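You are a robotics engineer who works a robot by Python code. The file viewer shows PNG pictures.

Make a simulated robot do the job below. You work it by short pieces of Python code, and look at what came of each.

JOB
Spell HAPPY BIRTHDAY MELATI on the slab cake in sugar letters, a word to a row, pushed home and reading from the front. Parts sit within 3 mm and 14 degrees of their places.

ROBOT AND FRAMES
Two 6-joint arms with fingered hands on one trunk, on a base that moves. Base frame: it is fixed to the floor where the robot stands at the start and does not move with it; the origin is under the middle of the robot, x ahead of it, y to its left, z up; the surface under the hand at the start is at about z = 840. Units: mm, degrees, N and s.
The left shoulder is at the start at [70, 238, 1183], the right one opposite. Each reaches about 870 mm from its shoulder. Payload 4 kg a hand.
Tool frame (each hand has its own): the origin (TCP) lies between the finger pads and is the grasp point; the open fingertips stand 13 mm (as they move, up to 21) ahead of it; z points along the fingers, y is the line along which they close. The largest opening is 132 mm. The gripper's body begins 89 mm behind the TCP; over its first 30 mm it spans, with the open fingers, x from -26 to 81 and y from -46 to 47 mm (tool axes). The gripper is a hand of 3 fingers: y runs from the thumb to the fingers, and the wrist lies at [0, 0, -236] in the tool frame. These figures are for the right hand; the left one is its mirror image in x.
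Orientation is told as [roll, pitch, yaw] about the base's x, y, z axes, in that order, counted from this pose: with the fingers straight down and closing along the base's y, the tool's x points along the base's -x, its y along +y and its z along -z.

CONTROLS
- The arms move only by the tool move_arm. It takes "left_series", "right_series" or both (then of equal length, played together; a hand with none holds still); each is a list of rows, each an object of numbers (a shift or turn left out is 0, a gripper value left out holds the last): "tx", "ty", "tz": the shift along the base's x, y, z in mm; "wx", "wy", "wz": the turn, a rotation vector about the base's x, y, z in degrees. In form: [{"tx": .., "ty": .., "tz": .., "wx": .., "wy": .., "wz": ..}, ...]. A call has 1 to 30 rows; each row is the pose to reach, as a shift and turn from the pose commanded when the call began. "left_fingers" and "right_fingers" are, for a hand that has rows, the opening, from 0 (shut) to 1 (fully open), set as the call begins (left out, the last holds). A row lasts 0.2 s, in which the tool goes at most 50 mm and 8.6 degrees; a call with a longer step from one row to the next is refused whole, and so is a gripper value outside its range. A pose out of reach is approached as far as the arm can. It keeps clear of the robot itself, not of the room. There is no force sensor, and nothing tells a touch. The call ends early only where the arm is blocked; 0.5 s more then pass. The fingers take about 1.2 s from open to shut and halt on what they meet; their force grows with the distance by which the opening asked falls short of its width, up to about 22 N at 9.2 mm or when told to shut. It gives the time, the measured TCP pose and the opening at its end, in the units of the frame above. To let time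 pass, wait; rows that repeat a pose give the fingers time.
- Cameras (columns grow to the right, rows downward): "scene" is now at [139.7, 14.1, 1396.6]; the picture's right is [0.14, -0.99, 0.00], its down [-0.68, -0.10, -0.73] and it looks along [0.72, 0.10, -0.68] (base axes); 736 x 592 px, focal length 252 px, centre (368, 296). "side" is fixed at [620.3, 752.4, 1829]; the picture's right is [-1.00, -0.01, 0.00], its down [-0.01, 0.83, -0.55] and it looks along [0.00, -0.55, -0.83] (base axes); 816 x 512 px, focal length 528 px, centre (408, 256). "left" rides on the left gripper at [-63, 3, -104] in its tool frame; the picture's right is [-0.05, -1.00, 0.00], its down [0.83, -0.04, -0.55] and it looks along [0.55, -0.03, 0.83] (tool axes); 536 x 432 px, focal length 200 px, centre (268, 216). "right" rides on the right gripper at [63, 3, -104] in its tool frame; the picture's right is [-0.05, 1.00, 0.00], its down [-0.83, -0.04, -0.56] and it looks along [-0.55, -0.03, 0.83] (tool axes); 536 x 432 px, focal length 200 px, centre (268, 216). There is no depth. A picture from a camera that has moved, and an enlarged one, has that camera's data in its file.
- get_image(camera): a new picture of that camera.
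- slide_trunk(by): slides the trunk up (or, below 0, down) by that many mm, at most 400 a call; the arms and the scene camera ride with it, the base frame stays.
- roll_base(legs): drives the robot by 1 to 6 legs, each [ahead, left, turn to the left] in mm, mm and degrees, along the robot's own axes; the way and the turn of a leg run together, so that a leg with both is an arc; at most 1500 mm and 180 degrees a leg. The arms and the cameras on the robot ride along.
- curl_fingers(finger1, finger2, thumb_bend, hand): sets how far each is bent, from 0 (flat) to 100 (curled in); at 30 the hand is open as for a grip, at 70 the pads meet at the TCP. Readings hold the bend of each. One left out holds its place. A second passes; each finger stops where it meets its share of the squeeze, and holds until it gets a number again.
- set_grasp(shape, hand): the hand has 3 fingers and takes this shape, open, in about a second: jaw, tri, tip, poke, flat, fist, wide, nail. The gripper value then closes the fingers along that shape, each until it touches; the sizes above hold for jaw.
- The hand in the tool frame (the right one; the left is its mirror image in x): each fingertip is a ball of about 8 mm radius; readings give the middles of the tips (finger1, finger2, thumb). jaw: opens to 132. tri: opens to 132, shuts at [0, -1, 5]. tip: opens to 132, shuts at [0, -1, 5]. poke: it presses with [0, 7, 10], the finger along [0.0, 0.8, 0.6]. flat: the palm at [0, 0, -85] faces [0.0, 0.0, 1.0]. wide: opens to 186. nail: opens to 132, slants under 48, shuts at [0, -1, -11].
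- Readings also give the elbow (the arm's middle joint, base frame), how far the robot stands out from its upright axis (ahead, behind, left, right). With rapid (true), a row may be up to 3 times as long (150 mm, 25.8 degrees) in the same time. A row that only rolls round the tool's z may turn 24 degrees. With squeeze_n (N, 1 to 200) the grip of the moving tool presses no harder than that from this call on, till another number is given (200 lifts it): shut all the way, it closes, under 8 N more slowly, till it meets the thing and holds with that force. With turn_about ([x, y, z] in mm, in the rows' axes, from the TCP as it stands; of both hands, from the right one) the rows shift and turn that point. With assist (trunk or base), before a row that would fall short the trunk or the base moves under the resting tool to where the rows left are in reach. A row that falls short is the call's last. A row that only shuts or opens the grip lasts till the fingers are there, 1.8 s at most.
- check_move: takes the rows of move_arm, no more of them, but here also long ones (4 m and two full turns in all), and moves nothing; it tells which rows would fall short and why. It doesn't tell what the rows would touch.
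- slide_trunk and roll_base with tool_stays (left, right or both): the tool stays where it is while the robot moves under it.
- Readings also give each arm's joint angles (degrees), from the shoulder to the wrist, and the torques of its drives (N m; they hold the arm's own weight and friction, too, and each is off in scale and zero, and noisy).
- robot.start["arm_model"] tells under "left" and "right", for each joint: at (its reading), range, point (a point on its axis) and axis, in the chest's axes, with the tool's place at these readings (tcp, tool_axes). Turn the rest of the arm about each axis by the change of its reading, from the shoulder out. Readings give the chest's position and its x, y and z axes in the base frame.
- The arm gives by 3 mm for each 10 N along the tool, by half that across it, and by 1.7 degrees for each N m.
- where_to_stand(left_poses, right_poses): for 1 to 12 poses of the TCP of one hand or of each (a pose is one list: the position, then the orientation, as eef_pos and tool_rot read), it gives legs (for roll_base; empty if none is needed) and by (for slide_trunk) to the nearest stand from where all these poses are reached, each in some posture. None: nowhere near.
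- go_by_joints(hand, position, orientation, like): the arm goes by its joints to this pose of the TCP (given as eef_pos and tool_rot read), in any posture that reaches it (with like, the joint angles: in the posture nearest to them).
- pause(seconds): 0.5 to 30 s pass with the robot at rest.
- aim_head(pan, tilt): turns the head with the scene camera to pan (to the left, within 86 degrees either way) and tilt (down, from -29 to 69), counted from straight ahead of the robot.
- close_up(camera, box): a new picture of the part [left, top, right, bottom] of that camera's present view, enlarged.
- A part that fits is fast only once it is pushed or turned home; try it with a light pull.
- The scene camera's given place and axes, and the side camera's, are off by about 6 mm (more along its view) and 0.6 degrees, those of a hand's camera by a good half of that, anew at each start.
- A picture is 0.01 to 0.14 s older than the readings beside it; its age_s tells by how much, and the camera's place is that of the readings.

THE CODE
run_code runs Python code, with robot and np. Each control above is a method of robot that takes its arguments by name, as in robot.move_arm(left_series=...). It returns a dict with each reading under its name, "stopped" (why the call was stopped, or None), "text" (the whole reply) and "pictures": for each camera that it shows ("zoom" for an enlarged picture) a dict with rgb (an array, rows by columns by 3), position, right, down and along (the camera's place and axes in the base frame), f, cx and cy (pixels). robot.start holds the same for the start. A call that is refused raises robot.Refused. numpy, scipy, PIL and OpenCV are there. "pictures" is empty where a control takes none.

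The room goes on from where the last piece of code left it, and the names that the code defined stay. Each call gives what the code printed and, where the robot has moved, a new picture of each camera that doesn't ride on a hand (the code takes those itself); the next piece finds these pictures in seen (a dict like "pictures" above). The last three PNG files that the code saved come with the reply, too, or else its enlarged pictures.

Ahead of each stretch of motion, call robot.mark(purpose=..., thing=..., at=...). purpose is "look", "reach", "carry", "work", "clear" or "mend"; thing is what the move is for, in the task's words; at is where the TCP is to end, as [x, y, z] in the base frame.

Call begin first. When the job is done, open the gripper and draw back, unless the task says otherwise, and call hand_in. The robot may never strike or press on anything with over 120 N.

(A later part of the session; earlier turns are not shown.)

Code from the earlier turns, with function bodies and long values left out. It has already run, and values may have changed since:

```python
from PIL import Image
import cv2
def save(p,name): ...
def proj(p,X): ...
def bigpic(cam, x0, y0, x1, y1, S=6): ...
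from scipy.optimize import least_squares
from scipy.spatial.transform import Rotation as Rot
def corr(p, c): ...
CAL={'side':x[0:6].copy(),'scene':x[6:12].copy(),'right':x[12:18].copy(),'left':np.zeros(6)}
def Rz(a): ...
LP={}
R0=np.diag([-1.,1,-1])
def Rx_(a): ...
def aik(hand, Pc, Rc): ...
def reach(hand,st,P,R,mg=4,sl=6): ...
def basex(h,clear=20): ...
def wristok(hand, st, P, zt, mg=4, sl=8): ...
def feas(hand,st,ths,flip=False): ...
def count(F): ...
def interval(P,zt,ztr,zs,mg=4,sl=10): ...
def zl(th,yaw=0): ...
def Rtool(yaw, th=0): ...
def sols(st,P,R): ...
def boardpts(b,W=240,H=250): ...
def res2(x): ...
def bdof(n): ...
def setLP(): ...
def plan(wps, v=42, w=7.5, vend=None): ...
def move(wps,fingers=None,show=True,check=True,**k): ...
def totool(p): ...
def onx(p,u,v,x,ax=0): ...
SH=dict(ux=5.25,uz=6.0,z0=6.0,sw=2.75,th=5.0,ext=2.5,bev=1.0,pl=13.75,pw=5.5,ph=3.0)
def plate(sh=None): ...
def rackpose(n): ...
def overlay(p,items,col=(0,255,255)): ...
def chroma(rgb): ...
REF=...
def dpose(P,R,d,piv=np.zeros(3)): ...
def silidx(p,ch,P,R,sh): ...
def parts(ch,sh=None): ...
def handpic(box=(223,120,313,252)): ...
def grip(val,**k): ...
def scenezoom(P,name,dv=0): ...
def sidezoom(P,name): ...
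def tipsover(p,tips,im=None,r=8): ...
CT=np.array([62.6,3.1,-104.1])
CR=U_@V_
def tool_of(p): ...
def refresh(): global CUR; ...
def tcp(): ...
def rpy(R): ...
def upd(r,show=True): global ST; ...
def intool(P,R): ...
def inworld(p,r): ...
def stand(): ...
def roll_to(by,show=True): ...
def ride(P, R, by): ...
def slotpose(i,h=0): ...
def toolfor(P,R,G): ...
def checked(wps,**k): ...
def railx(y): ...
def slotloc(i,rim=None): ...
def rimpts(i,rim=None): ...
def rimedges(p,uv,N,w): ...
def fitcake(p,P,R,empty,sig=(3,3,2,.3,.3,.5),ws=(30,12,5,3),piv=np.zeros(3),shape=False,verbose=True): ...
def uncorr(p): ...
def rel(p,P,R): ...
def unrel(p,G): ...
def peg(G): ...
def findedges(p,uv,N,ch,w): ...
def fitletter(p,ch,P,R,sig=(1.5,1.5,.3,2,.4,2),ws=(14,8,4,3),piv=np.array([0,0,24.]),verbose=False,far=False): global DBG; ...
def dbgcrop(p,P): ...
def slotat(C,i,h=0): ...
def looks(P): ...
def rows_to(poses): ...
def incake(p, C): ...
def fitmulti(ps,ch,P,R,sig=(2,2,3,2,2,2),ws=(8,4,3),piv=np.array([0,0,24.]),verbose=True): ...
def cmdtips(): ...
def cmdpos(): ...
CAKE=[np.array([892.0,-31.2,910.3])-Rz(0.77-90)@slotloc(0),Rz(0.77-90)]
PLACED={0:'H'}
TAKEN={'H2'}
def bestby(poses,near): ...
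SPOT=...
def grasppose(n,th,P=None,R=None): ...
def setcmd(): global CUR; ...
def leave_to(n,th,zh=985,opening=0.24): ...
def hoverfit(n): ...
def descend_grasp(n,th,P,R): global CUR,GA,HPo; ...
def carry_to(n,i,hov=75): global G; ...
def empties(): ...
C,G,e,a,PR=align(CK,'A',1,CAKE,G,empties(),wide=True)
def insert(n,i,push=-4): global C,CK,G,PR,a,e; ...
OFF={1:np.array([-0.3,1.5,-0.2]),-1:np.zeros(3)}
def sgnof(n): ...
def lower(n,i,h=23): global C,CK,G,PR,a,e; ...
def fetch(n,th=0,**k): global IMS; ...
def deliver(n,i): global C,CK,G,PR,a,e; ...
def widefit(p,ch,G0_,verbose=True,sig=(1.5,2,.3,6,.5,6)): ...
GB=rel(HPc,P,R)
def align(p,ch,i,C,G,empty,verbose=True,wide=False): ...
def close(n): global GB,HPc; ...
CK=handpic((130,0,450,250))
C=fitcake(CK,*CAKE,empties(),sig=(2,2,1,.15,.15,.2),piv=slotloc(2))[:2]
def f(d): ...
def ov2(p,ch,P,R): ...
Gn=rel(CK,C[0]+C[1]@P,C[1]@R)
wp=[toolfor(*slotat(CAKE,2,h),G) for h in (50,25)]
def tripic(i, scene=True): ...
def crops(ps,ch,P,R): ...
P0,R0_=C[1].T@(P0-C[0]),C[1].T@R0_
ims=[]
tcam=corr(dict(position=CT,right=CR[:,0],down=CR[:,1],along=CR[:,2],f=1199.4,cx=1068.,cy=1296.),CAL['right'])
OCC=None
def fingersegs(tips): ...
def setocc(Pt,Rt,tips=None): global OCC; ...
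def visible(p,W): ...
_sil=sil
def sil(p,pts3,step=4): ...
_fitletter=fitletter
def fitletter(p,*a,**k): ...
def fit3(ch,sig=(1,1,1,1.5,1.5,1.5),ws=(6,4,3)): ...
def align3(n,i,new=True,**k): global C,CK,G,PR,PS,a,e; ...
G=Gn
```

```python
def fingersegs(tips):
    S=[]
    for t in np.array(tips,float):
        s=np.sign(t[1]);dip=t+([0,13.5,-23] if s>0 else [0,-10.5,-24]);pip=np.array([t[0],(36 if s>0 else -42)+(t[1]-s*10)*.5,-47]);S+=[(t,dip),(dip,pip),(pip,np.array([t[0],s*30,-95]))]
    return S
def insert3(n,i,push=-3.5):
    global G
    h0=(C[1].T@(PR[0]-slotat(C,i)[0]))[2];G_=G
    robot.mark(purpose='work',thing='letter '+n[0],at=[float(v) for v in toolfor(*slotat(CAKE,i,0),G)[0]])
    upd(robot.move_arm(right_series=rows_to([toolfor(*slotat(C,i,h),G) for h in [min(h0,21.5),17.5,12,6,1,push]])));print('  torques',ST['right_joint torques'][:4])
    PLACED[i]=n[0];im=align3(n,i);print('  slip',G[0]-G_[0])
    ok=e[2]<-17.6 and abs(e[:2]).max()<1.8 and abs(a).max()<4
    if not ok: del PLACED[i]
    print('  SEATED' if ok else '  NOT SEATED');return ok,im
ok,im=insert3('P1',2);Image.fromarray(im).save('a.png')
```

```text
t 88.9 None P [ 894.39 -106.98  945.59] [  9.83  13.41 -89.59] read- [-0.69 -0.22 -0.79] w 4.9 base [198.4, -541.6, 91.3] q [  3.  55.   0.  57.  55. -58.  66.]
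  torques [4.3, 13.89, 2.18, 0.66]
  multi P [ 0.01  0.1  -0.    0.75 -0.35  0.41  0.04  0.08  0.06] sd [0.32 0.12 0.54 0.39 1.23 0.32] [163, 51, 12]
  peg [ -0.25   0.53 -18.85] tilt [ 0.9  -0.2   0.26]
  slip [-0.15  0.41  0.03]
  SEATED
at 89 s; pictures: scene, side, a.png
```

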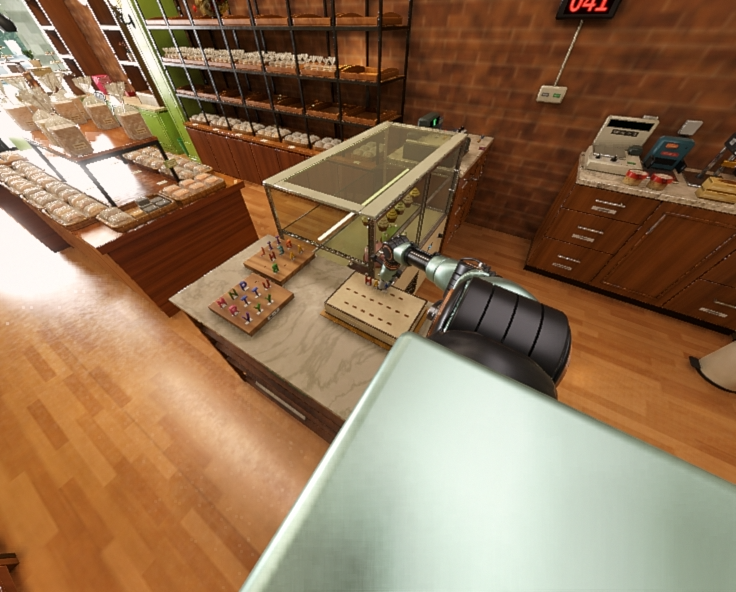

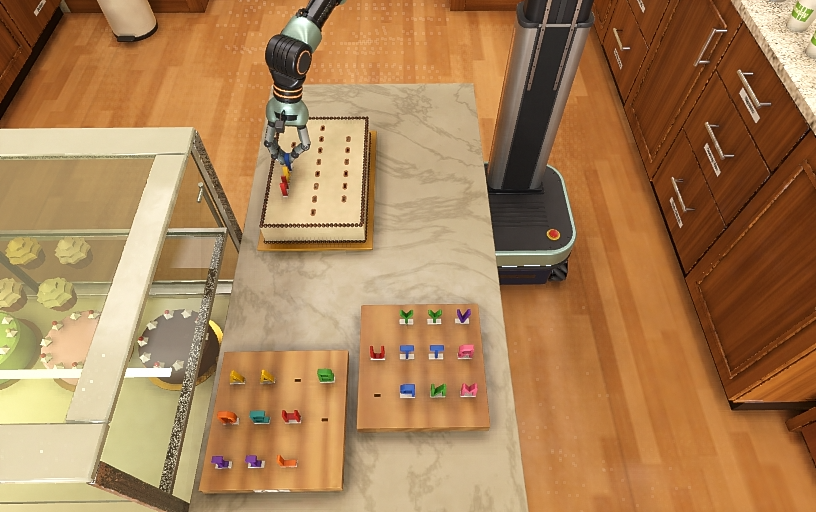

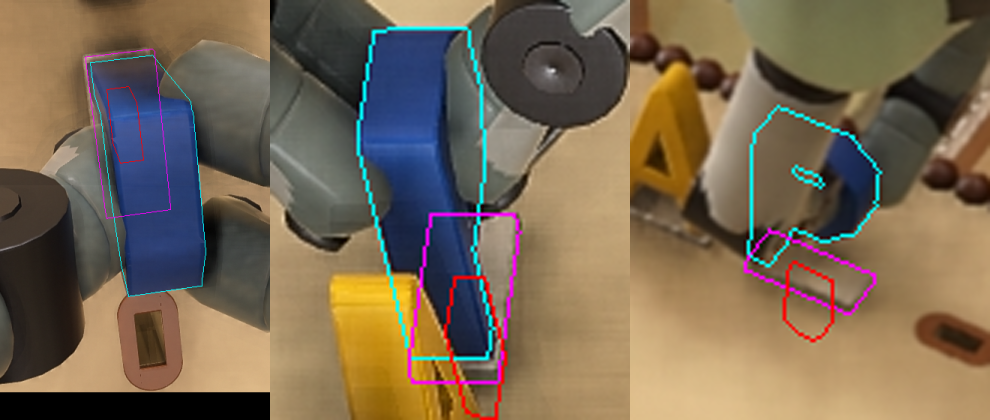

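```python
SPOT.update({'P':(-1.0,31.3),'R':(-0.8,31.8),'B':(-0.8,32.2),'M':(0,22.0),'H':(0,23.4),'A':(0,15.4),'T':(0,41.0),'I':(0,41.0),'E':(-0.4,41.0),'Y':(0,33.5)})
GRIP={c:dict(yc=-0.9,zc=4.3,phi=3.5,sq=200) for c in 'HAMTIEYDL'}
for c in 'PRB': GRIP[c]=dict(yc=-3.8,zc=2.3,phi=8.5,sq=200)
for c in 'TIEYD': GRIP[c]['sq']=14
def Rtool(yaw,th=0,phi=0): return Rz(yaw)@Rot.from_euler('y',-th,degrees=True).as_matrix()@Rot.from_euler('x',phi,degrees=True).as_matrix()@R0
def cpt(ch): return np.array([0,GRIP[ch]['yc'],GRIP[ch]['zc']])
def grasppose(n,th,P=None,R=None):
    P0,R0_=rackpose(n);P=P0 if P is None else P;R=R0_ if R is None else R;u,h=SPOT[n[0]];Rt=Rtool(bdof(n)[3],th,GRIP[n[0]]['phi'])
    return P+R@[u,0,h]-Rt@cpt(n[0]),Rt
def atgrasp(n):
    global GA,HPo
    c=cmdpos();cam=tcp()[0];HPo=handpic((213,110,323,246))
    P0,R0_=rackpose(n);P0=P0+0.7*(cam-c)     # take most of the reading's noise out of the height
    P,R,d=fitletter(HPo,n[0],P0,R0_,sig=(2,2,.3,.3,.3,.5),ws=(20,12,6,4,3),verbose=True);GA=rel(HPo,P,R)
    u,h=SPOT[n[0]];e=GA[0]+GA[1]@[u,0,h]-cpt(n[0]);print('  spot off in tool',e,'cmd-cam',c-cam)
    return e
def descend_grasp(n,th,P,R):
    c=cmdpos();cam=tcp()[0];disc=(c-cam)+(P-LP[n]);print('  disc',disc)
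    k=np.where(abs(disc)>1.5,0.7,0.4);k[2]=1
    Pg,Rg=grasppose(n,th,P=P-k*disc,R=rackpose(n)[1])
    move([(Pg+[0,0,30],Rg),(Pg,Rg)],v=30)
    return atgrasp(n)
def close(n):
    global GB,HPc
    upd(robot.move_arm(right_series=[{}],right_fingers=0,squeeze_n=GRIP[n[0]]['sq']))
    HPc=handpic((213,110,323,246));P,R=widefit(HPc,n[0],GA);GB=rel(HPc,P,R)
    print('  tips on letter',[np.round(GB[1].T@(np.array(t)-GB[0]),1).tolist() for t in ST['right_fingertips']])
    return dbgcrop(HPc,P)
def widefit(p,ch,G0_,verbose=True,sig=(1.5,2,.3,5,.5,4)):
    u,h=SPOT[ch];best=[];P0,R0_=unrel(p,G0_);piv=np.array([u,0,h])
    for dy,rx,rz,ws in [(0,0,0,(8,5,3)),(0,0,0,(25,15,8,5,3)),(0,4,0,(18,10,5,3)),(0,-4,0,(18,10,5,3)),(1.5,-3,0,(18,10,5,3)),(-1.5,3,0,(18,10,5,3))]:
        try: P,R,d=fitletter(p,ch,*dpose(P0,R0_,np.array([0,dy,0,rx,0,rz]),piv),sig=sig,ws=ws,piv=piv)
        except Exception as ex: continue
        best.append((int((abs(DBG[2])<1).sum()),P,R))
    n,P,R=max(best,key=lambda b:b[0]);P,R,d=fitletter(p,ch,P,R,sig=sig,ws=(4,3),piv=piv,verbose=verbose)
    if verbose: print('  moved',R0_.T@(P+R@piv-P0-R0_@piv),np.degrees(Rot.from_matrix(R0_.T@R).as_rotvec()),'inliers',n)
    return P,R
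def fetch(n,th=0,tol=2.0,**k):
    global IMS
    leave_to(n,th,**k)
    p,P,R=hoverfit(n)
    if abs(P-LP[n]).max()>4.5: Image.fromarray(overlay(p,[(n[0],P,R)])).save('a.png');print('LOOK');return False
    e=descend_grasp(n,th,P,R);IMS=[dbgcrop(HPo,unrel(HPo,GA)[0])]
    ok=abs(e).max()<tol
    if ok: IMS.append(close(n))
    Image.fromarray(cv2.resize(np.hstack(IMS),None,fx=.75,fy=.75,interpolation=cv2.INTER_AREA)).save('a.png');return ok
fetch('P2',tol=2.5)
```

```text
stand (-170.0, (-190, 70))
  cmd-cam [-0.19 -0.86 -4.93]
t 93.7 None P [619.33  53.46 986.3 ] [ 8.47 -0.29  1.27] read- [ 0.77 -0.76 -0.8 ] w 32.4 base [198.4, -541.6, 91.3] q [ 29.  24.   0.  67.  22. -89.  -9.]
t 96.9 None P [612.29 428.1  985.99] [ 8.3  -0.13  1.13] read- [-1.39 -0.3  -0.29] w 32.4 base [192.7, -167.2, 91.0] q [ 29.  24.   0.  67.  23. -89.  -9.]
  fit P [ 1.17 -0.83 -0.04  0.03 -0.06 -0.19  0.15] n 134 165 rms 0.22 plate 25 0.0 near 0 None
  seen-map [ 1.21 -0.8  -0.04]
  disc [ 0.94 -0.32 -0.43]
t 98.1 None P [611.98 423.6  902.82] [ 8.33 -0.07  1.08] read- [-0.58 -0.2   1.88] w 32.4 base [192.7, -167.3, 91.0] q [ 30.  21.   0.  52.  20. -75. -13.]
  fit P [ 1.81  0.37 -0.11  0.4  -0.26 -0.44 -0.16] n 201 254 rms 0.61 plate 36 0.5 near 0 None
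  spot off in tool [-1.47  0.95  0.09] cmd-cam [0.63 1.37 0.5 ]
t 100.4 None P [611.64 424.94 905.16] [ 8.33 -0.1   1.12] read- [ 0.76 -0.14 -3.16] w 4.9 base [192.7, -167.3, 91.0] q [ 30.  21.   0.  51.  20. -75. -13.]
  fit P [-0.06  0.02 -0.04 -0.05 -0.13  0.   -0.44] n 95 153 rms 0.55 plate 35 -0.0 near 0 None
  moved [-0.3   2.33  0.07] [-2.34 -0.31  0.24] inliers 108
  tips on letter [[-14.6, 11.0, 30.0], [9.3, 12.5, 32.2], [-1.7, -5.6, 29.4]]
at 100 s; pictures: scene, side, a.png
```

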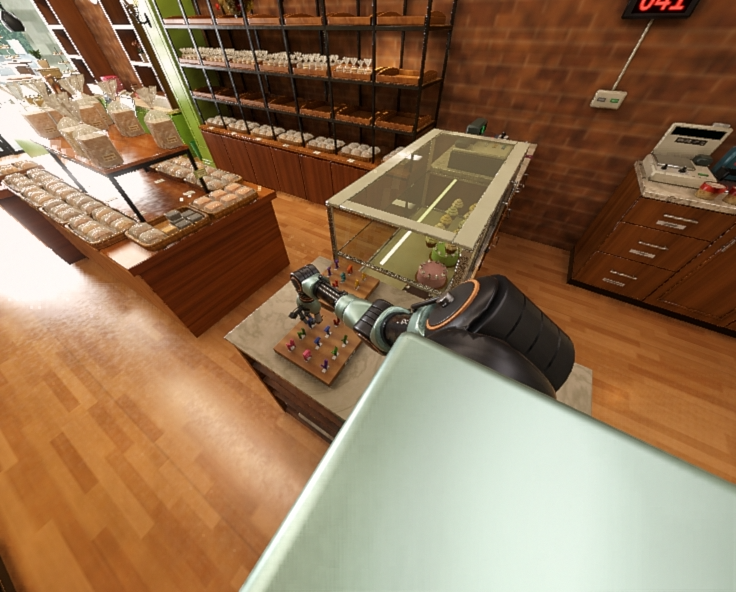

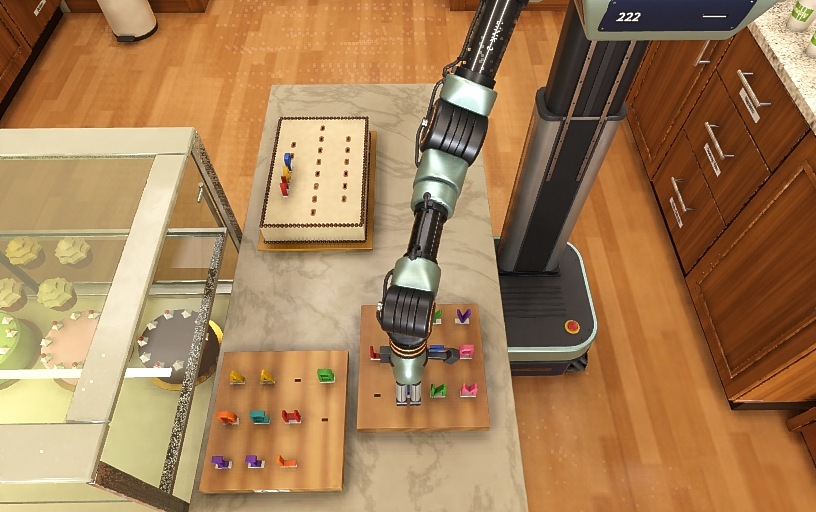

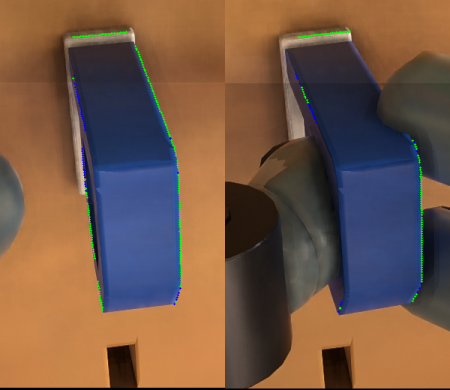

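```python
def fitmulti(ps,ch,P,R,sig=(2,2,3,2,2,2),ws=(8,4,3),piv=np.array([0,0,24.]),verbose=True):
    global QUAL
    d=np.zeros(6+len(ps));pt=parts(ch)
    for w in ws:
        Pc,Rc=dpose(P,R,d,piv);obs=[];n0=[]
        for j,p in enumerate(ps):
            X,N=sil(p,[(a,Pc+a@Rc.T) for a in pt],step=3 if j==0 else 2);n0.append(len(X))
            if len(X)==0: obs.append((np.zeros((0,3)),np.zeros((0,2)),np.zeros((0,2)),np.zeros(0)));continue
            uv=proj(p,Pc+X@Rc.T);off,ok=findedges(p,uv,N,ch,w if j==0 else max(3,w/2.5));X,N,T=X[ok],N[ok],(uv+off[:,None]*N)[ok];B=np.ones(len(X))
            if j==0:
                Xp,Np=sil(p,[(a,Pc+a@Rc.T) for a in pt+[plate()]],step=2);kp=(Xp[:,2]<3.05)&(abs(Xp[:,0])>SH['pl']-.01)&(Np[:,1]<-.7)&(abs(Xp[:,1])<4.3);Xp,Np=Xp[kp],Np[kp]
                if len(Xp):
                    uv=proj(p,Pc+Xp@Rc.T);off,ok=findedges(p,uv,Np,'plate',w);X,N,T,B=np.r_[X,Xp[ok]],np.r_[N,Np[ok]],np.r_[T,(uv+off[:,None]*Np)[ok]],np.r_[B,np.zeros(ok.sum())]
            obs.append((X,N,T,B))
        def rr(d):
            Pc,Rc=dpose(P,R,d,piv);return [((proj(p,Pc+X@Rc.T)-T)*N).sum(1)+d[6+j]*B for j,(p,(X,N,T,B)) in enumerate(zip(ps,obs))]
        def f(d):
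            r=np.concatenate(rr(d));s=max(.8,w/4);return np.r_[np.sign(r)*s*np.sqrt(np.log1p((r/s)**2))/3,d/np.r_[sig,[1.]*len(ps)]]
        so=least_squares(f,d);d=so.x
    QUAL=[(int(((abs(r)<1.2)&(o[3]>0)).sum()),n) for r,o,n in zip(rr(d),obs,n0)]
    if verbose: print('  multi',ch,d[:6],'inl',QUAL)
    return dpose(P,R,d,piv)
def fit3(ch,sig=(1,1,.7,1.5,1,1.5),ws=(6,4,3),wide=False):
    global QUAL
    Pt,Rt=uncorr(CK);setocc(C[1].T@(Pt-C[0]),C[1].T@Rt);P0,R0_=unrel(CK,G);P0,R0_=C[1].T@(P0-C[0]),C[1].T@R0_;u,h=SPOT[ch];piv=np.array([u,0,h])
    if not wide: return fitmulti(PS,ch,P0,R0_,sig=sig,ws=ws,piv=piv)
    best=[]
    for rx,ws in [(0,(8,5,3)),(0,(22,14,8,5,3)),(3,(14,8,5,3)),(-3,(14,8,5,3)),(6,(14,8,5,3)),(-6,(14,8,5,3))]:
        P,R=fitmulti(PS,ch,*dpose(P0,R0_,np.array([0,0,0,rx,0,0]),piv),sig=(1.5,2,1,4,1.5,3),ws=ws,piv=piv,verbose=False);best.append((sum(q[0] for q in QUAL),P,R,QUAL))
    n,P,R,QUAL=max(best,key=lambda b:b[0]);print('  moved',R0_.T@(P+R@piv-P0-R0_@piv),np.degrees(Rot.from_matrix(R0_.T@R).as_rotvec()),'inl',QUAL);return P,R
def good(): return QUAL[0][0]>0.55*QUAL[0][1]
def lower(n,i,h=23):
    c=cmdpos();cam=tcp()[0];seen=slotat(C,i)[0]-slotat(CAKE,i)[0];disc=(c-cam)+seen
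    dd=disc-OFF[sgnof(n)];k=np.where(abs(dd)>1.5,0.7,0.5)
    Pt,Rt=toolfor(*slotat(C,i,h),G);Pt=Pt-k*dd;wp=[(Pt+[0,0,27],Rt),(Pt,Rt)]
    if not checked(wp+[(Pt-[0,0,28],Rt)],v=24): raise SystemExit
    move(wp,v=24);im=align3(n,i)
    c=cmdpos();d=(c-tcp()[0])+slotat(C,i)[0]-slotat(CAKE,i)[0];print('  disc',disc,'now',d);OFF[sgnof(n)]=.6*OFF[sgnof(n)]+.4*d
    return im
def finish(n,i):
    im=None;ok=False
    if good() and not(abs(e[0])<2.3 and abs(e[1])<1.6 and abs(a).max()<2) and abs(e[:2]).max()<6 and abs(a).max()<5:
        move([toolfor(*slotat(C,i,22),G)],v=10);im=align3(n,i)
    if good() and abs(e[0])<2.3 and abs(e[1])<1.6 and abs(a).max()<2: ok,im=insert3(n,i)
    return ok,im
def deliver(n,i,**k):
    carry_to(n,i,**k)
    ims=[align3(n,i,wide=True)];ok=False
    if good() and abs(a).max()<7 and abs(e[:2]).max()<16:
        ims=[lower(n,i)];ok,im=finish(n,i)
        if im is not None: ims.append(im)
    im=np.hstack(ims);s=.62 if len(ims)>1 else 1
    Image.fromarray(cv2.resize(im,None,fx=s,fy=s,interpolation=cv2.INTER_AREA)).save('a.png');return ok
OFF[-1]=np.array([-1.3,-0.8,-0.3])
deliver('P2',3)
```

```text
stand (-540.0, (-595, -520))
  cmd-cam [ 1.34 -0.26 -1.29]
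t 104.8 None P [ 886.76  230.43 1018.7 ] [ 10.47   0.62 -88.89] read- [-0.26  0.37 -0.7 ] w 3.1 base [192.7, -167.3, 91.0] q [ -2.  66.   0.  69.  58. -76.  73.]
t 107.8 None P [ 892.05 -142.26 1019.59] [ 10.54   0.55 -88.83] read- [-0.65 -0.24 -1.59] w 4.1 base [199.1, -540.5, 91.4] q [ -2.  66.   0.  69.  58. -76.  73.]
  moved [-0.41 -1.4  -0.16] [-2.84  1.11  0.33] inl [(117, 192), (74, 83), (24, 41)]
  peg [-1.32 -3.09 56.72] tilt [-2.72  1.08  0.58]
t 109.1 None P [ 892.83 -143.18  967.84] [ 12.98  -0.62 -89.4 ] read- [-0.33  0.78 -1.14] w 4.1 base [199.1, -540.4, 91.4] q [  4.  57.   0.  62.  46. -74.  70.]
  multi P [ 0.3   0.18 -0.5   0.28 -1.15 -0.05] inl [(107, 187), (66, 77), (21, 34)]
  peg [0.78 0.15 3.97] tilt [ 0.12 -1.19 -0.01]
  disc [-1.4  -0.12 -0.19] now [-1.43 -0.92  0.34]
t 110.7 None P [ 893.93 -144.22  943.59] [ 13.19   0.69 -89.35] read- [-1.13  1.22  0.11] w 4.0 base [199.1, -540.4, 91.4] q [  4.  54.   0.  59.  44. -71.  69.]
  torques [5.59, 13.93, 2.6, 1.27]
  multi P [-0.17 -0.17  0.29  0.42  0.46 -0.03] inl [(88, 179), (48, 71), (18, 32)]
  peg [ -0.75   0.91 -18.81] tilt [ 0.77  0.58 -0.07]
  slip [ 0.42  0.12 -0.26]
  SEATED
at 111 s; pictures: scene, side, a.png
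```

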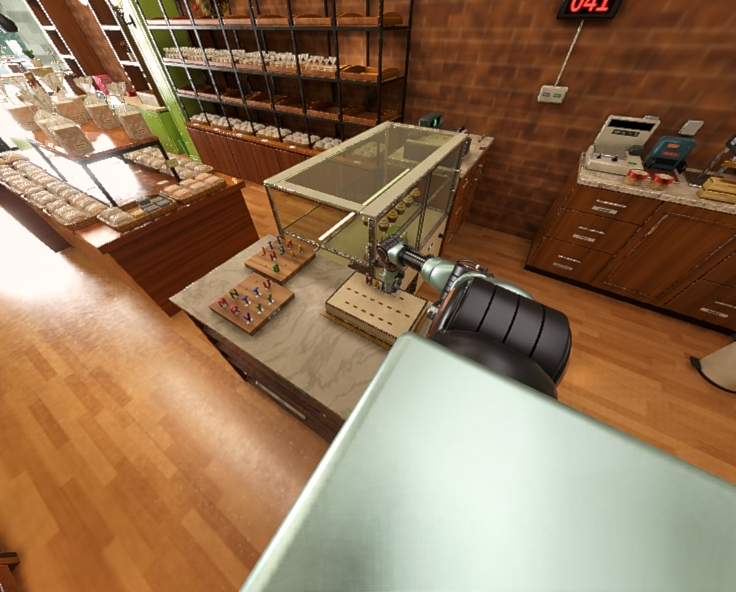

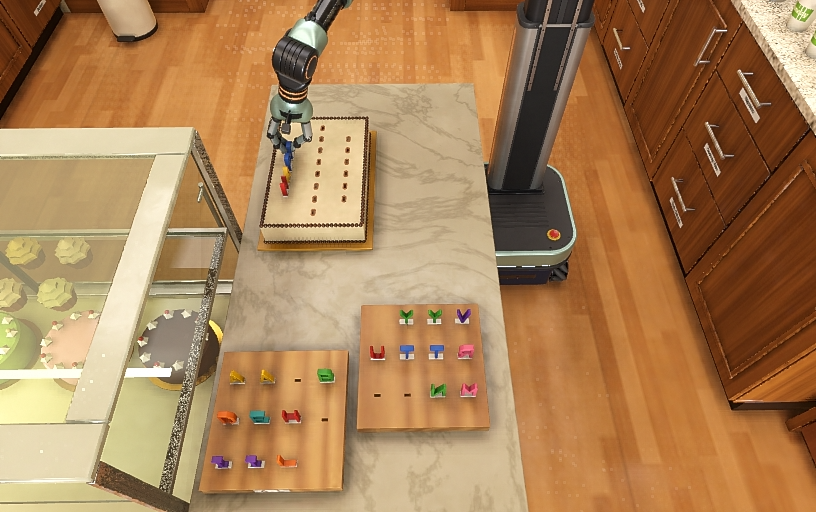

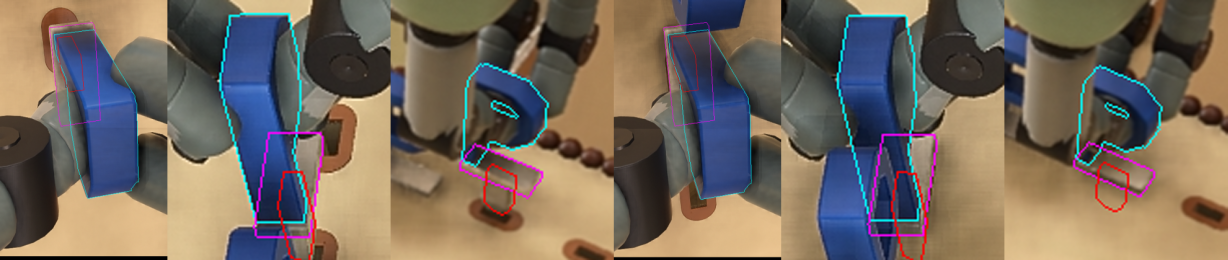

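```python
for c in 'PRB': GRIP[c].update(yc=-2.6,phi=11.5)
def twoQ(f):
    n=np.array([12. if f==1 else -12.,20.1,1.4]);n/=np.linalg.norm(n);z=np.array([0,0,1.]);z=z-n*(z@n);z/=np.linalg.norm(z);x=np.cross(n,z)
    return R0@np.array([x,n,z])
def cpt(ch):
    g=GRIP[ch];return np.array([6. if g['two']==1 else -6.,-0.5,4.3]) if g.get('two') else np.array([0,g['yc'],g['zc']])
def grasppose(n,th,P=None,R=None):
    P0,R0_=rackpose(n);P=P0 if P is None else P;R=R0_ if R is None else R;u,h=SPOT[n[0]];g=GRIP[n[0]]
    Rt=Rtool(bdof(n)[3],th)@R0.T@twoQ(g['two']) if g.get('two') else Rtool(bdof(n)[3],th,g['phi'])
    return P+R@[u,0,h]-Rt@cpt(n[0]),Rt
def descend_grasp(n,th,P,R):
    c=cmdpos();cam=tcp()[0];disc=(c-cam)+(P-LP[n]);print('  disc',disc)
    k=np.where(abs(disc)>1.5,0.7,0.4);k[2]=1
    Pg,Rg=grasppose(n,th,P=P-k*disc+FF,R=rackpose(n)[1])
    move([(Pg+[0,0,30],Rg),(Pg,Rg)],v=30)
    return atgrasp(n)
FF=np.array([0.8,0.4,0])
def hoverfit(n):
    u,v=proj(corr(refresh(),CAL['right']),LP[n]+[0,0,22]).astype(int)
    p=handpic((u-60,max(v-60,0),u+60,v+60));P,R,d=fitletter(p,n[0],*rackpose(n),sig=(3,3,.5,.3,.3,.5),ws=(30,14,8,4,3),verbose=True,far=True)
    print('  seen-map',P-LP[n]);return p,P,R
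def atgrasp(n):
    global GA,HPo
    c=cmdpos();cam=tcp()[0];HPo=handpic((205,100,333,240))
    P0,R0_=rackpose(n);P0=P0+0.7*(cam-c)
    P,R,d=fitletter(HPo,n[0],P0,R0_,sig=(2,2,.3,.3,.3,.5),ws=(20,12,6,4,3),verbose=True);GA=rel(HPo,P,R)
    u,h=SPOT[n[0]];e=GA[0]+GA[1]@[u,0,h]-cpt(n[0]);e=GA[1].T@e;print('  spot off, letter axes',e,'cmd-cam',c-cam)
    return e
GRIP['Y'].update(two=1,sq=200);SPOT['Y']=(0,25.0)
print(rpy(grasppose('Y1',0)[1]))
n='Y1';leave_to(n,0);p,P,R=hoverfit(n)
if abs(P-LP[n]).max()<4.5:
    e=descend_grasp(n,0,P,R);print(ST['right_bend'],[np.round(GA[1].T@(np.array(t)-GA[0]),1).tolist() for t in ST['right_fingertips']])
    Image.fromarray(cv2.resize(overlay(HPo,[('Y',*unrel(HPo,GA))]),None,fx=.6,fy=.6,interpolation=cv2.INTER_AREA)).save('a.png')
```

```text
[  2.94   1.75 -29.64]
  stand (-300.0, (-320, -75))
  cmd-cam [-0.77  0.   -1.87]
t 114.7 None P [625.15  27.89 986.65] [  2.88   1.81 -29.7 ] read- [-1.05  0.11 -1.75] w 33.0 base [199.1, -540.4, 91.4] q [ 28.  26.   0.  68.  23. -94.  22.]
t 117.2 None P [620.71 270.18 984.58] [  2.81   1.78 -29.78] read- [0.19 0.02 0.62] w 33.0 base [191.6, -296.7, 91.2] q [ 28.  26.   0.  68.  23. -94.  22.]
  fit Y [-0.21 -0.57  0.06  0.2   0.18  0.01  0.18] n 156 159 rms 0.58 plate 25 -0.5 near 30 3.1
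  seen-map [-0.27 -0.49  0.06]
  disc [ 0.55 -1.66  0.92]
t 119.0 None P [623.23 269.51 897.39] [  2.87   1.68 -29.74] read- [ 0.27 -1.01  0.11] w 33.0 base [191.7, -296.9, 91.2] q [ 30.  22.   0.  49.  20. -78.  17.]
  fit Y [ 0.22 -0.59  0.09  0.26  0.19  0.05  0.7 ] n 200 229 rms 0.47 plate 38 -0.1 near 32 0.2
  spot off, letter axes [-0.93 -0.62  0.37] cmd-cam [-0.63 -0.64  0.98]
[61.0, 61.0, 60.0] [[7.4, 24.0, 25.1], [28.7, 11.8, 24.2], [-6.3, -23.3, 24.1]]
at 119 s; pictures: scene, side, a.png
```

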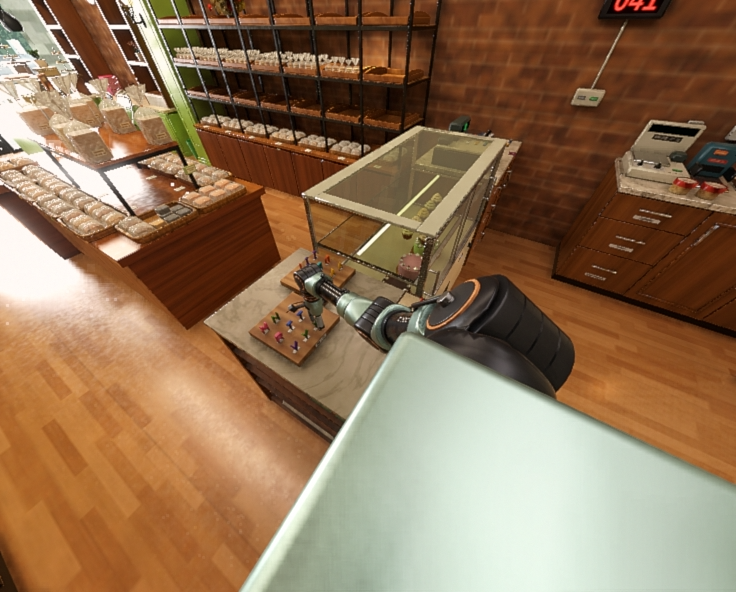

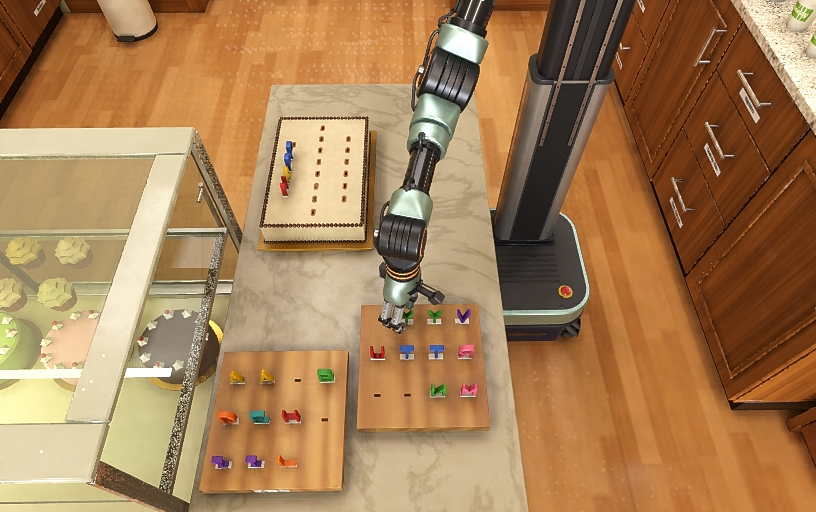

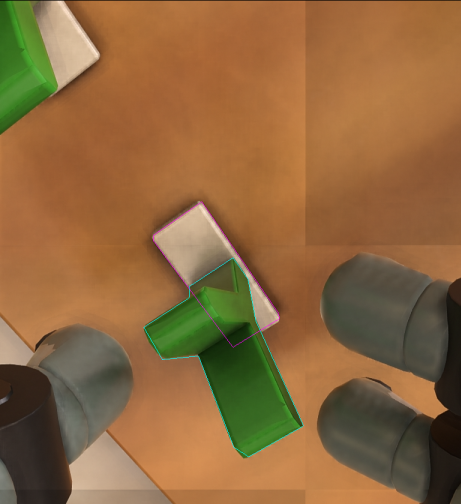

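```python
def close(n):
    global GB,HPc
    g=GRIP[n[0]]
    if g.get('two'): upd(robot.curl_fingers(hand='right',thumb_bend=75,**{'finger%d'%g['two']:75}))
    else: upd(robot.move_arm(right_series=[{}],right_fingers=0,squeeze_n=g['sq']))
    HPc=handpic((205,100,333,240));P,R=widefit(HPc,n[0],GA);GB=rel(HPc,P,R)
    print('  bend',ST['right_bend'],'tips on letter',[np.round(GB[1].T@(np.array(t)-GB[0]),1).tolist() for t in ST['right_fingertips']])
    return dbgcrop(HPc,P)
im=close('Y1');print(ST['right_fingertips'])
Image.fromarray(cv2.resize(overlay(HPc,[('Y',*unrel(HPc,GB))]),None,fx=.6,fy=.6,interpolation=cv2.INTER_AREA)).save('a.png')
```

```text
t 120.3 None P [621.76 268.92 899.65] [  2.65   1.61 -29.73] read- [ 0.84 -1.22 -0.85] w 6.3 base [191.6, -296.9, 91.2] q [ 30.  22.   0.  49.  20. -79.  17.]
  fit Y [ 0.04 -0.    0.01 -0.31  0.12  0.22 -0.19] n 48 187 rms 0.58 plate 31 0.0 near 10 0.0
  moved [1.97 1.91 0.05] [-9.44  0.69  0.75] inliers 66
  bend [67.0, 60.0, 71.0] tips on letter [[1.1, 14.1, 27.5], [27.4, 10.0, 26.5], [2.7, -7.0, 24.5]]
[[12.3, 13.9, 4.6], [-12.3, 24.1, 5.1], [-0.2, -3.3, 3.0]]
at 120 s; pictures: scene, side, a.png
```

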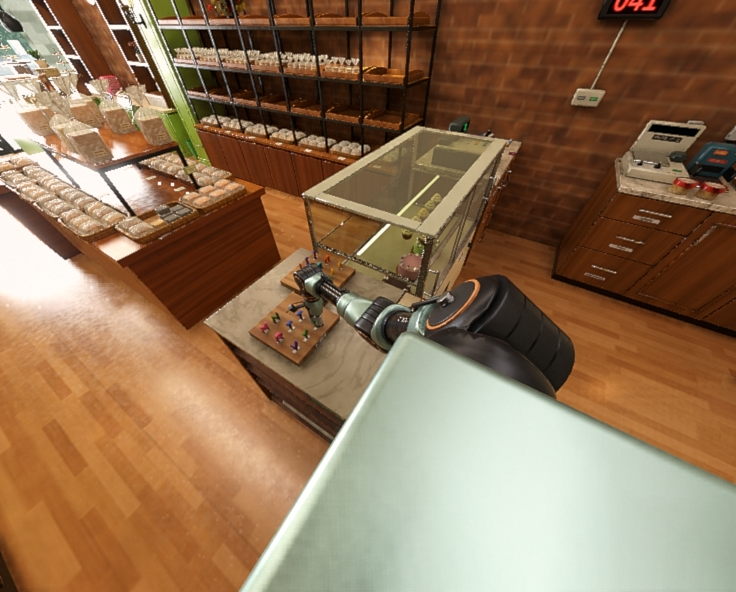

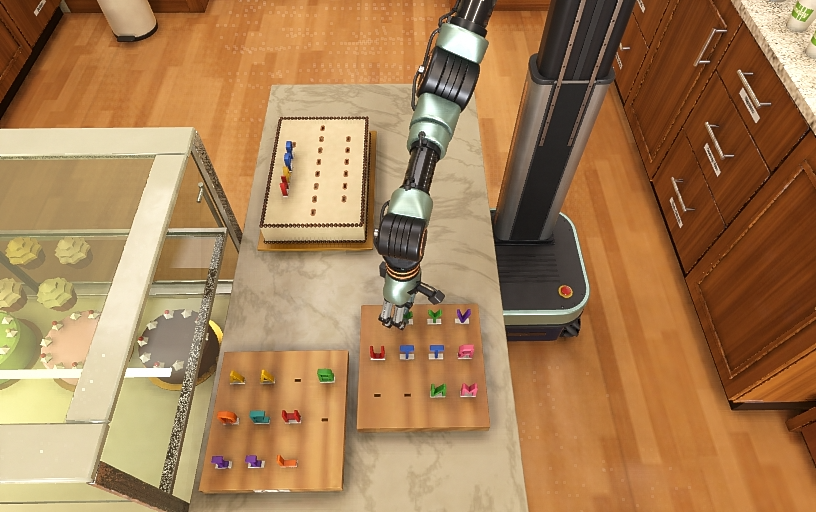

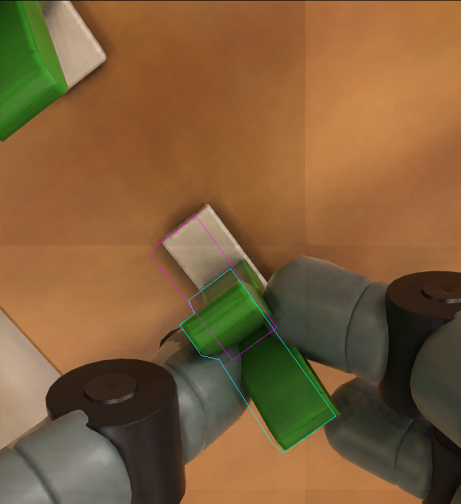

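```python
robot.mark(purpose='mend',thing='letter Y',at=[float(v) for v in tcp()[0]])
upd(robot.curl_fingers(hand='right',thumb_bend=68.5))
def refit_closed(n):
    global GB,HPc
    HPc=handpic((205,100,333,240));P,R=widefit(HPc,n[0],GA,sig=(1.5,2,.3,5,2,4));GB=rel(HPc,P,R)
    print('  bend',ST['right_bend'],ST['right_fingertips'],'on letter',[np.round(GB[1].T@(np.array(t)-GB[0]),1).tolist() for t in ST['right_fingertips']])
    return cv2.resize(overlay(HPc,[(n[0],P,R)]),None,fx=.6,fy=.6,interpolation=cv2.INTER_AREA)
Image.fromarray(refit_closed('Y1')).save('a.png')
```

```text
t 121.3 None P [623.96 269.14 899.47] [  2.86   1.7  -29.81] read- [-0.36  0.46 -1.57] w 13.6 base [191.7, -296.9, 91.2] q [ 30.  22.   0.  49.  20. -78.  17.]
  fit Y [-0.01  0.01  0.03 -0.01  0.03 -0.03  0.37] n 191 232 rms 0.45 plate 38 0.0 near 31 -0.1
  moved [0.26 0.81 0.12] [ 0.26  0.34 -0.12] inliers 202
  bend [67.0, 60.0, 68.0] [[12.3, 13.9, 4.6], [-12.3, 24.1, 5.1], [0.0, -13.0, 4.4]] on letter [[2.7, 15.4, 25.0], [29.0, 11.6, 24.6], [-0.6, -14.0, 23.7]]
at 121 s; pictures: scene, side, a.png
```

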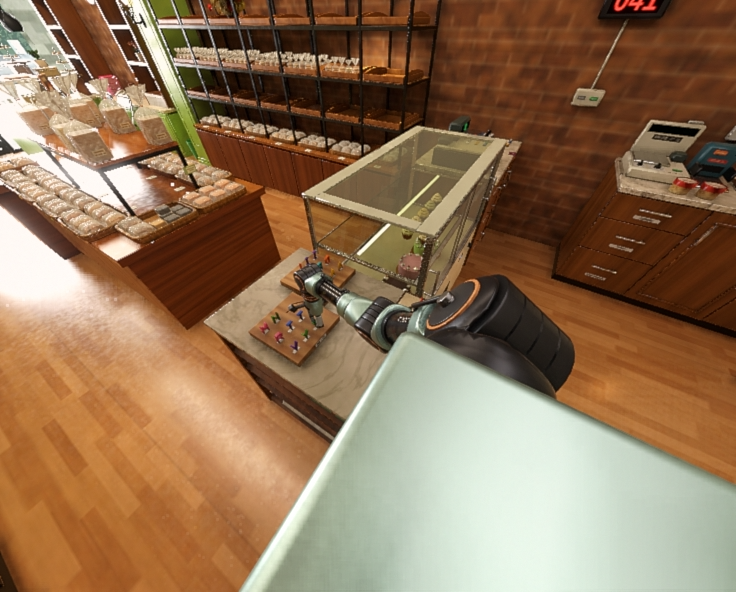

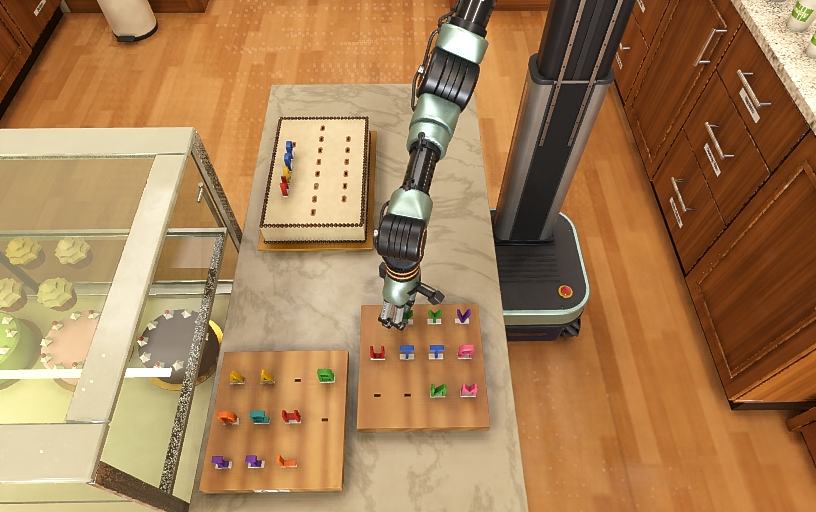

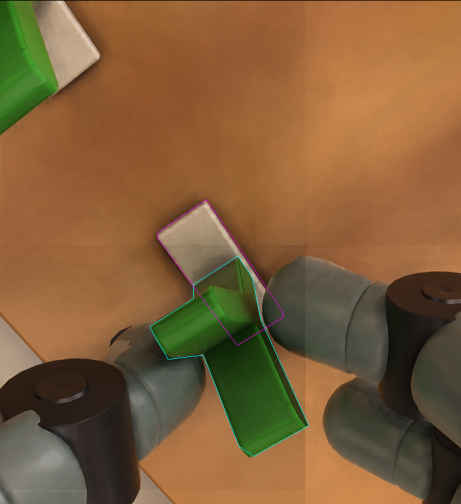

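```python
upd(robot.curl_fingers(hand='right',thumb_bend=70,finger1=74))
Image.fromarray(refit_closed('Y1')).save('a.png')
```

```text
t 122.6 None P [623.9  268.84 899.39] [  2.75   1.67 -29.83] read- [-0.3   0.46 -1.49] w 6.1 base [191.7, -296.9, 91.2] q [ 30.  22.   0.  49.  20. -79.  17.]
  fit Y [-0.01  0.    0.04  0.06 -0.01  0.16  0.72] n 142 173 rms 0.47 plate 38 -0.0 near 39 -0.0
  moved [ 0.4  -0.05  0.09] [1.97 0.7  4.6 ] inliers 157
  bend [70.0, 60.0, 70.0] [[12.2, 9.8, 2.7], [-12.3, 24.1, 5.1], [0.4, -8.6, 4.3]] on letter [[1.5, 12.6, 26.4], [29.8, 10.0, 24.4], [0.4, -9.2, 24.3]]
at 123 s; pictures: scene, side, a.png
```

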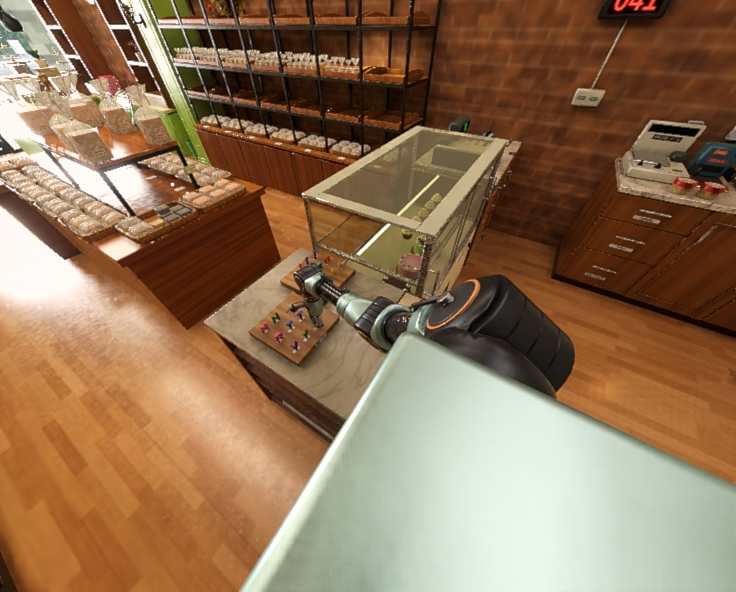

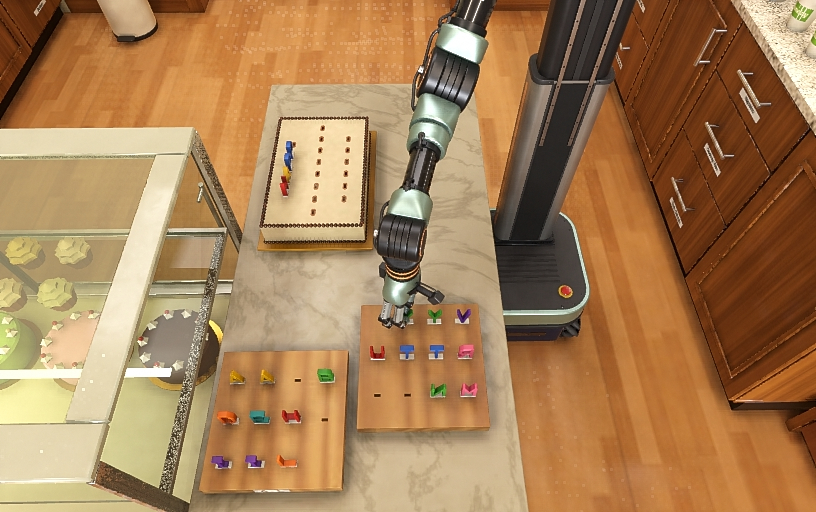

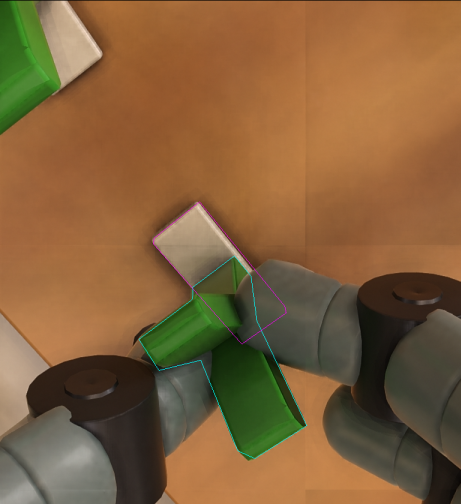

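```python
def carry_to(n,i,hov=75):
    global G
    G=GB;Pf,Rf=toolfor(*slotat(CAKE,i,0),G);Ph,Rh=toolfor(*slotat(CAKE,i,hov),G)
    by=bestby([(Pf-[0,0,6],Rf),((Pf+Ph)/2,Rf),(Ph,Rh)],stand()[1])
    setcmd();P0,R0_=tcp();Pr,Rr=ride(Ph,Rh,by);up=P0+[0,0,68];up2=P0+[0,0,78]
    rows=[{'tz':7},{'tz':20}]+plan([(up,R0_),(up2+(Pr-up2)*.08,R0_),(Pr,Rr)],v=38)[1:]
    t=robot.check_move(right_series=rows)['text']
    if 'every row is in reach' not in t: print(t);raise SystemExit
    robot.mark(purpose='carry',thing='letter '+n[0],at=[float(v) for v in Pf])
    upd(robot.move_arm(right_series=rows));TAKEN.add(n)
    p=robot.get_image(camera='right')['pictures']['right'];c=p['rgb'][175:240,245:295].astype(float)
    cnt=(np.linalg.norm(chroma(c)-chroma(np.array(REF[n[0]],float)),axis=-1)<0.1).sum()
    if cnt<120: print('EMPTY?',cnt);save(p,'a.png');raise SystemExit
    r=roll_to(by)
    if r['stopped']: raise SystemExit
def fit3(ch,sig=None,ws=(6,4,3),wide=False):
    global QUAL
    two=GRIP[ch].get('two');sig=sig or (1,1,.7,1.5,3 if two else 1,1.5)
    Pt,Rt=uncorr(CK);setocc(C[1].T@(Pt-C[0]),C[1].T@Rt);P0,R0_=unrel(CK,G);P0,R0_=C[1].T@(P0-C[0]),C[1].T@R0_;u,h=SPOT[ch];piv=np.array([u,0,h])
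    if not wide: return fitmulti(PS,ch,P0,R0_,sig=sig,ws=ws,piv=piv)
    best=[];w2=(14,8,5,3)
    for rx,ry,rz,ws in [(0,0,0,(8,5,3)),(0,0,0,(22,14,8,5,3)),(3,0,0,w2),(-3,0,0,w2),(6,0,0,w2),(-6,0,0,w2)]+([(0,6,0,w2),(0,-6,0,w2),(0,0,6,w2),(0,0,-6,w2)] if two else []):
        P,R=fitmulti(PS,ch,*dpose(P0,R0_,np.array([0,0,0,rx,ry,rz]),piv),sig=(1.5,2,1,4,4 if two else 1.5,4),ws=ws,piv=piv,verbose=False);best.append((sum(q[0] for q in QUAL),P,R,QUAL))
    n,P,R,QUAL=max(best,key=lambda b:b[0]);print('  moved',R0_.T@(P+R@piv-P0-R0_@piv),np.degrees(Rot.from_matrix(R0_.T@R).as_rotvec()),'inl',QUAL);return P,R
deliver('Y1',4)
```

```text
stand (-560.0, (-585, -540))
  cmd-cam [-1.35 -0.08 -1.71]
t 127.2 None P [ 886.12   72.99 1014.56] [   1.63   -0.28 -124.53] read- [-1.62  0.51  0.24] w 6.0 base [191.7, -296.9, 91.2] q [ -2.  68.   0.  62.  69. -78. 100.]
t 129.7 None P [ 890.36 -187.11 1014.86] [   1.62   -0.1  -124.56] read- [-0.06 -1.29  1.14] w 6.0 base [196.9, -558.1, 91.3] q [ -2.  68.   0.  62.  69. -78. 100.]
  moved [0.19 0.78 0.46] [ 2.84 -1.83 -1.14] inl [(151, 215), (34, 78), (28, 34)]
  peg [ 1.51  3.7  59.  ] tilt [ 3.   -1.84 -0.83]
t 131.0 None P [ 890.31 -189.86  962.25] [  -1.54   -0.48 -123.66] read- [-2.11  1.46  0.05] w 6.0 base [197.0, -557.9, 91.3] q [  5.  60.   0.  52.  64. -76.  91.]
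  multi Y [ 0.15  0.11 -0.    0.46 -0.52  0.32] inl [(165, 213), (47, 70), (26, 32)]
  peg [1.08 0.69 5.15] tilt [ 0.63 -0.84  0.25]
  disc [-2.08  2.05 -0.61] now [-1.81  0.26 -0.51]
t 132.6 None P [ 889.5  -188.61  938.  ] [  -2.89    0.08 -123.59] read- [ 0.6   0.81 -0.5 ] w 5.7 base [197.0, -558.0, 91.3] q [  9.  56.   0.  44.  62. -74.  86.]
  torques [4.96, 14.78, 2.47, 1.42]
  multi Y [ 0.2   0.08  0.5   0.38  0.31 -0.13] inl [(149, 227), (47, 70), (23, 29)]
  peg [ -1.16   0.31 -18.81] tilt [0.3  0.7  0.23]
  slip [ 0.08  0.21 -0.51]
  SEATED
at 133 s; pictures: scene, side, a.png
```

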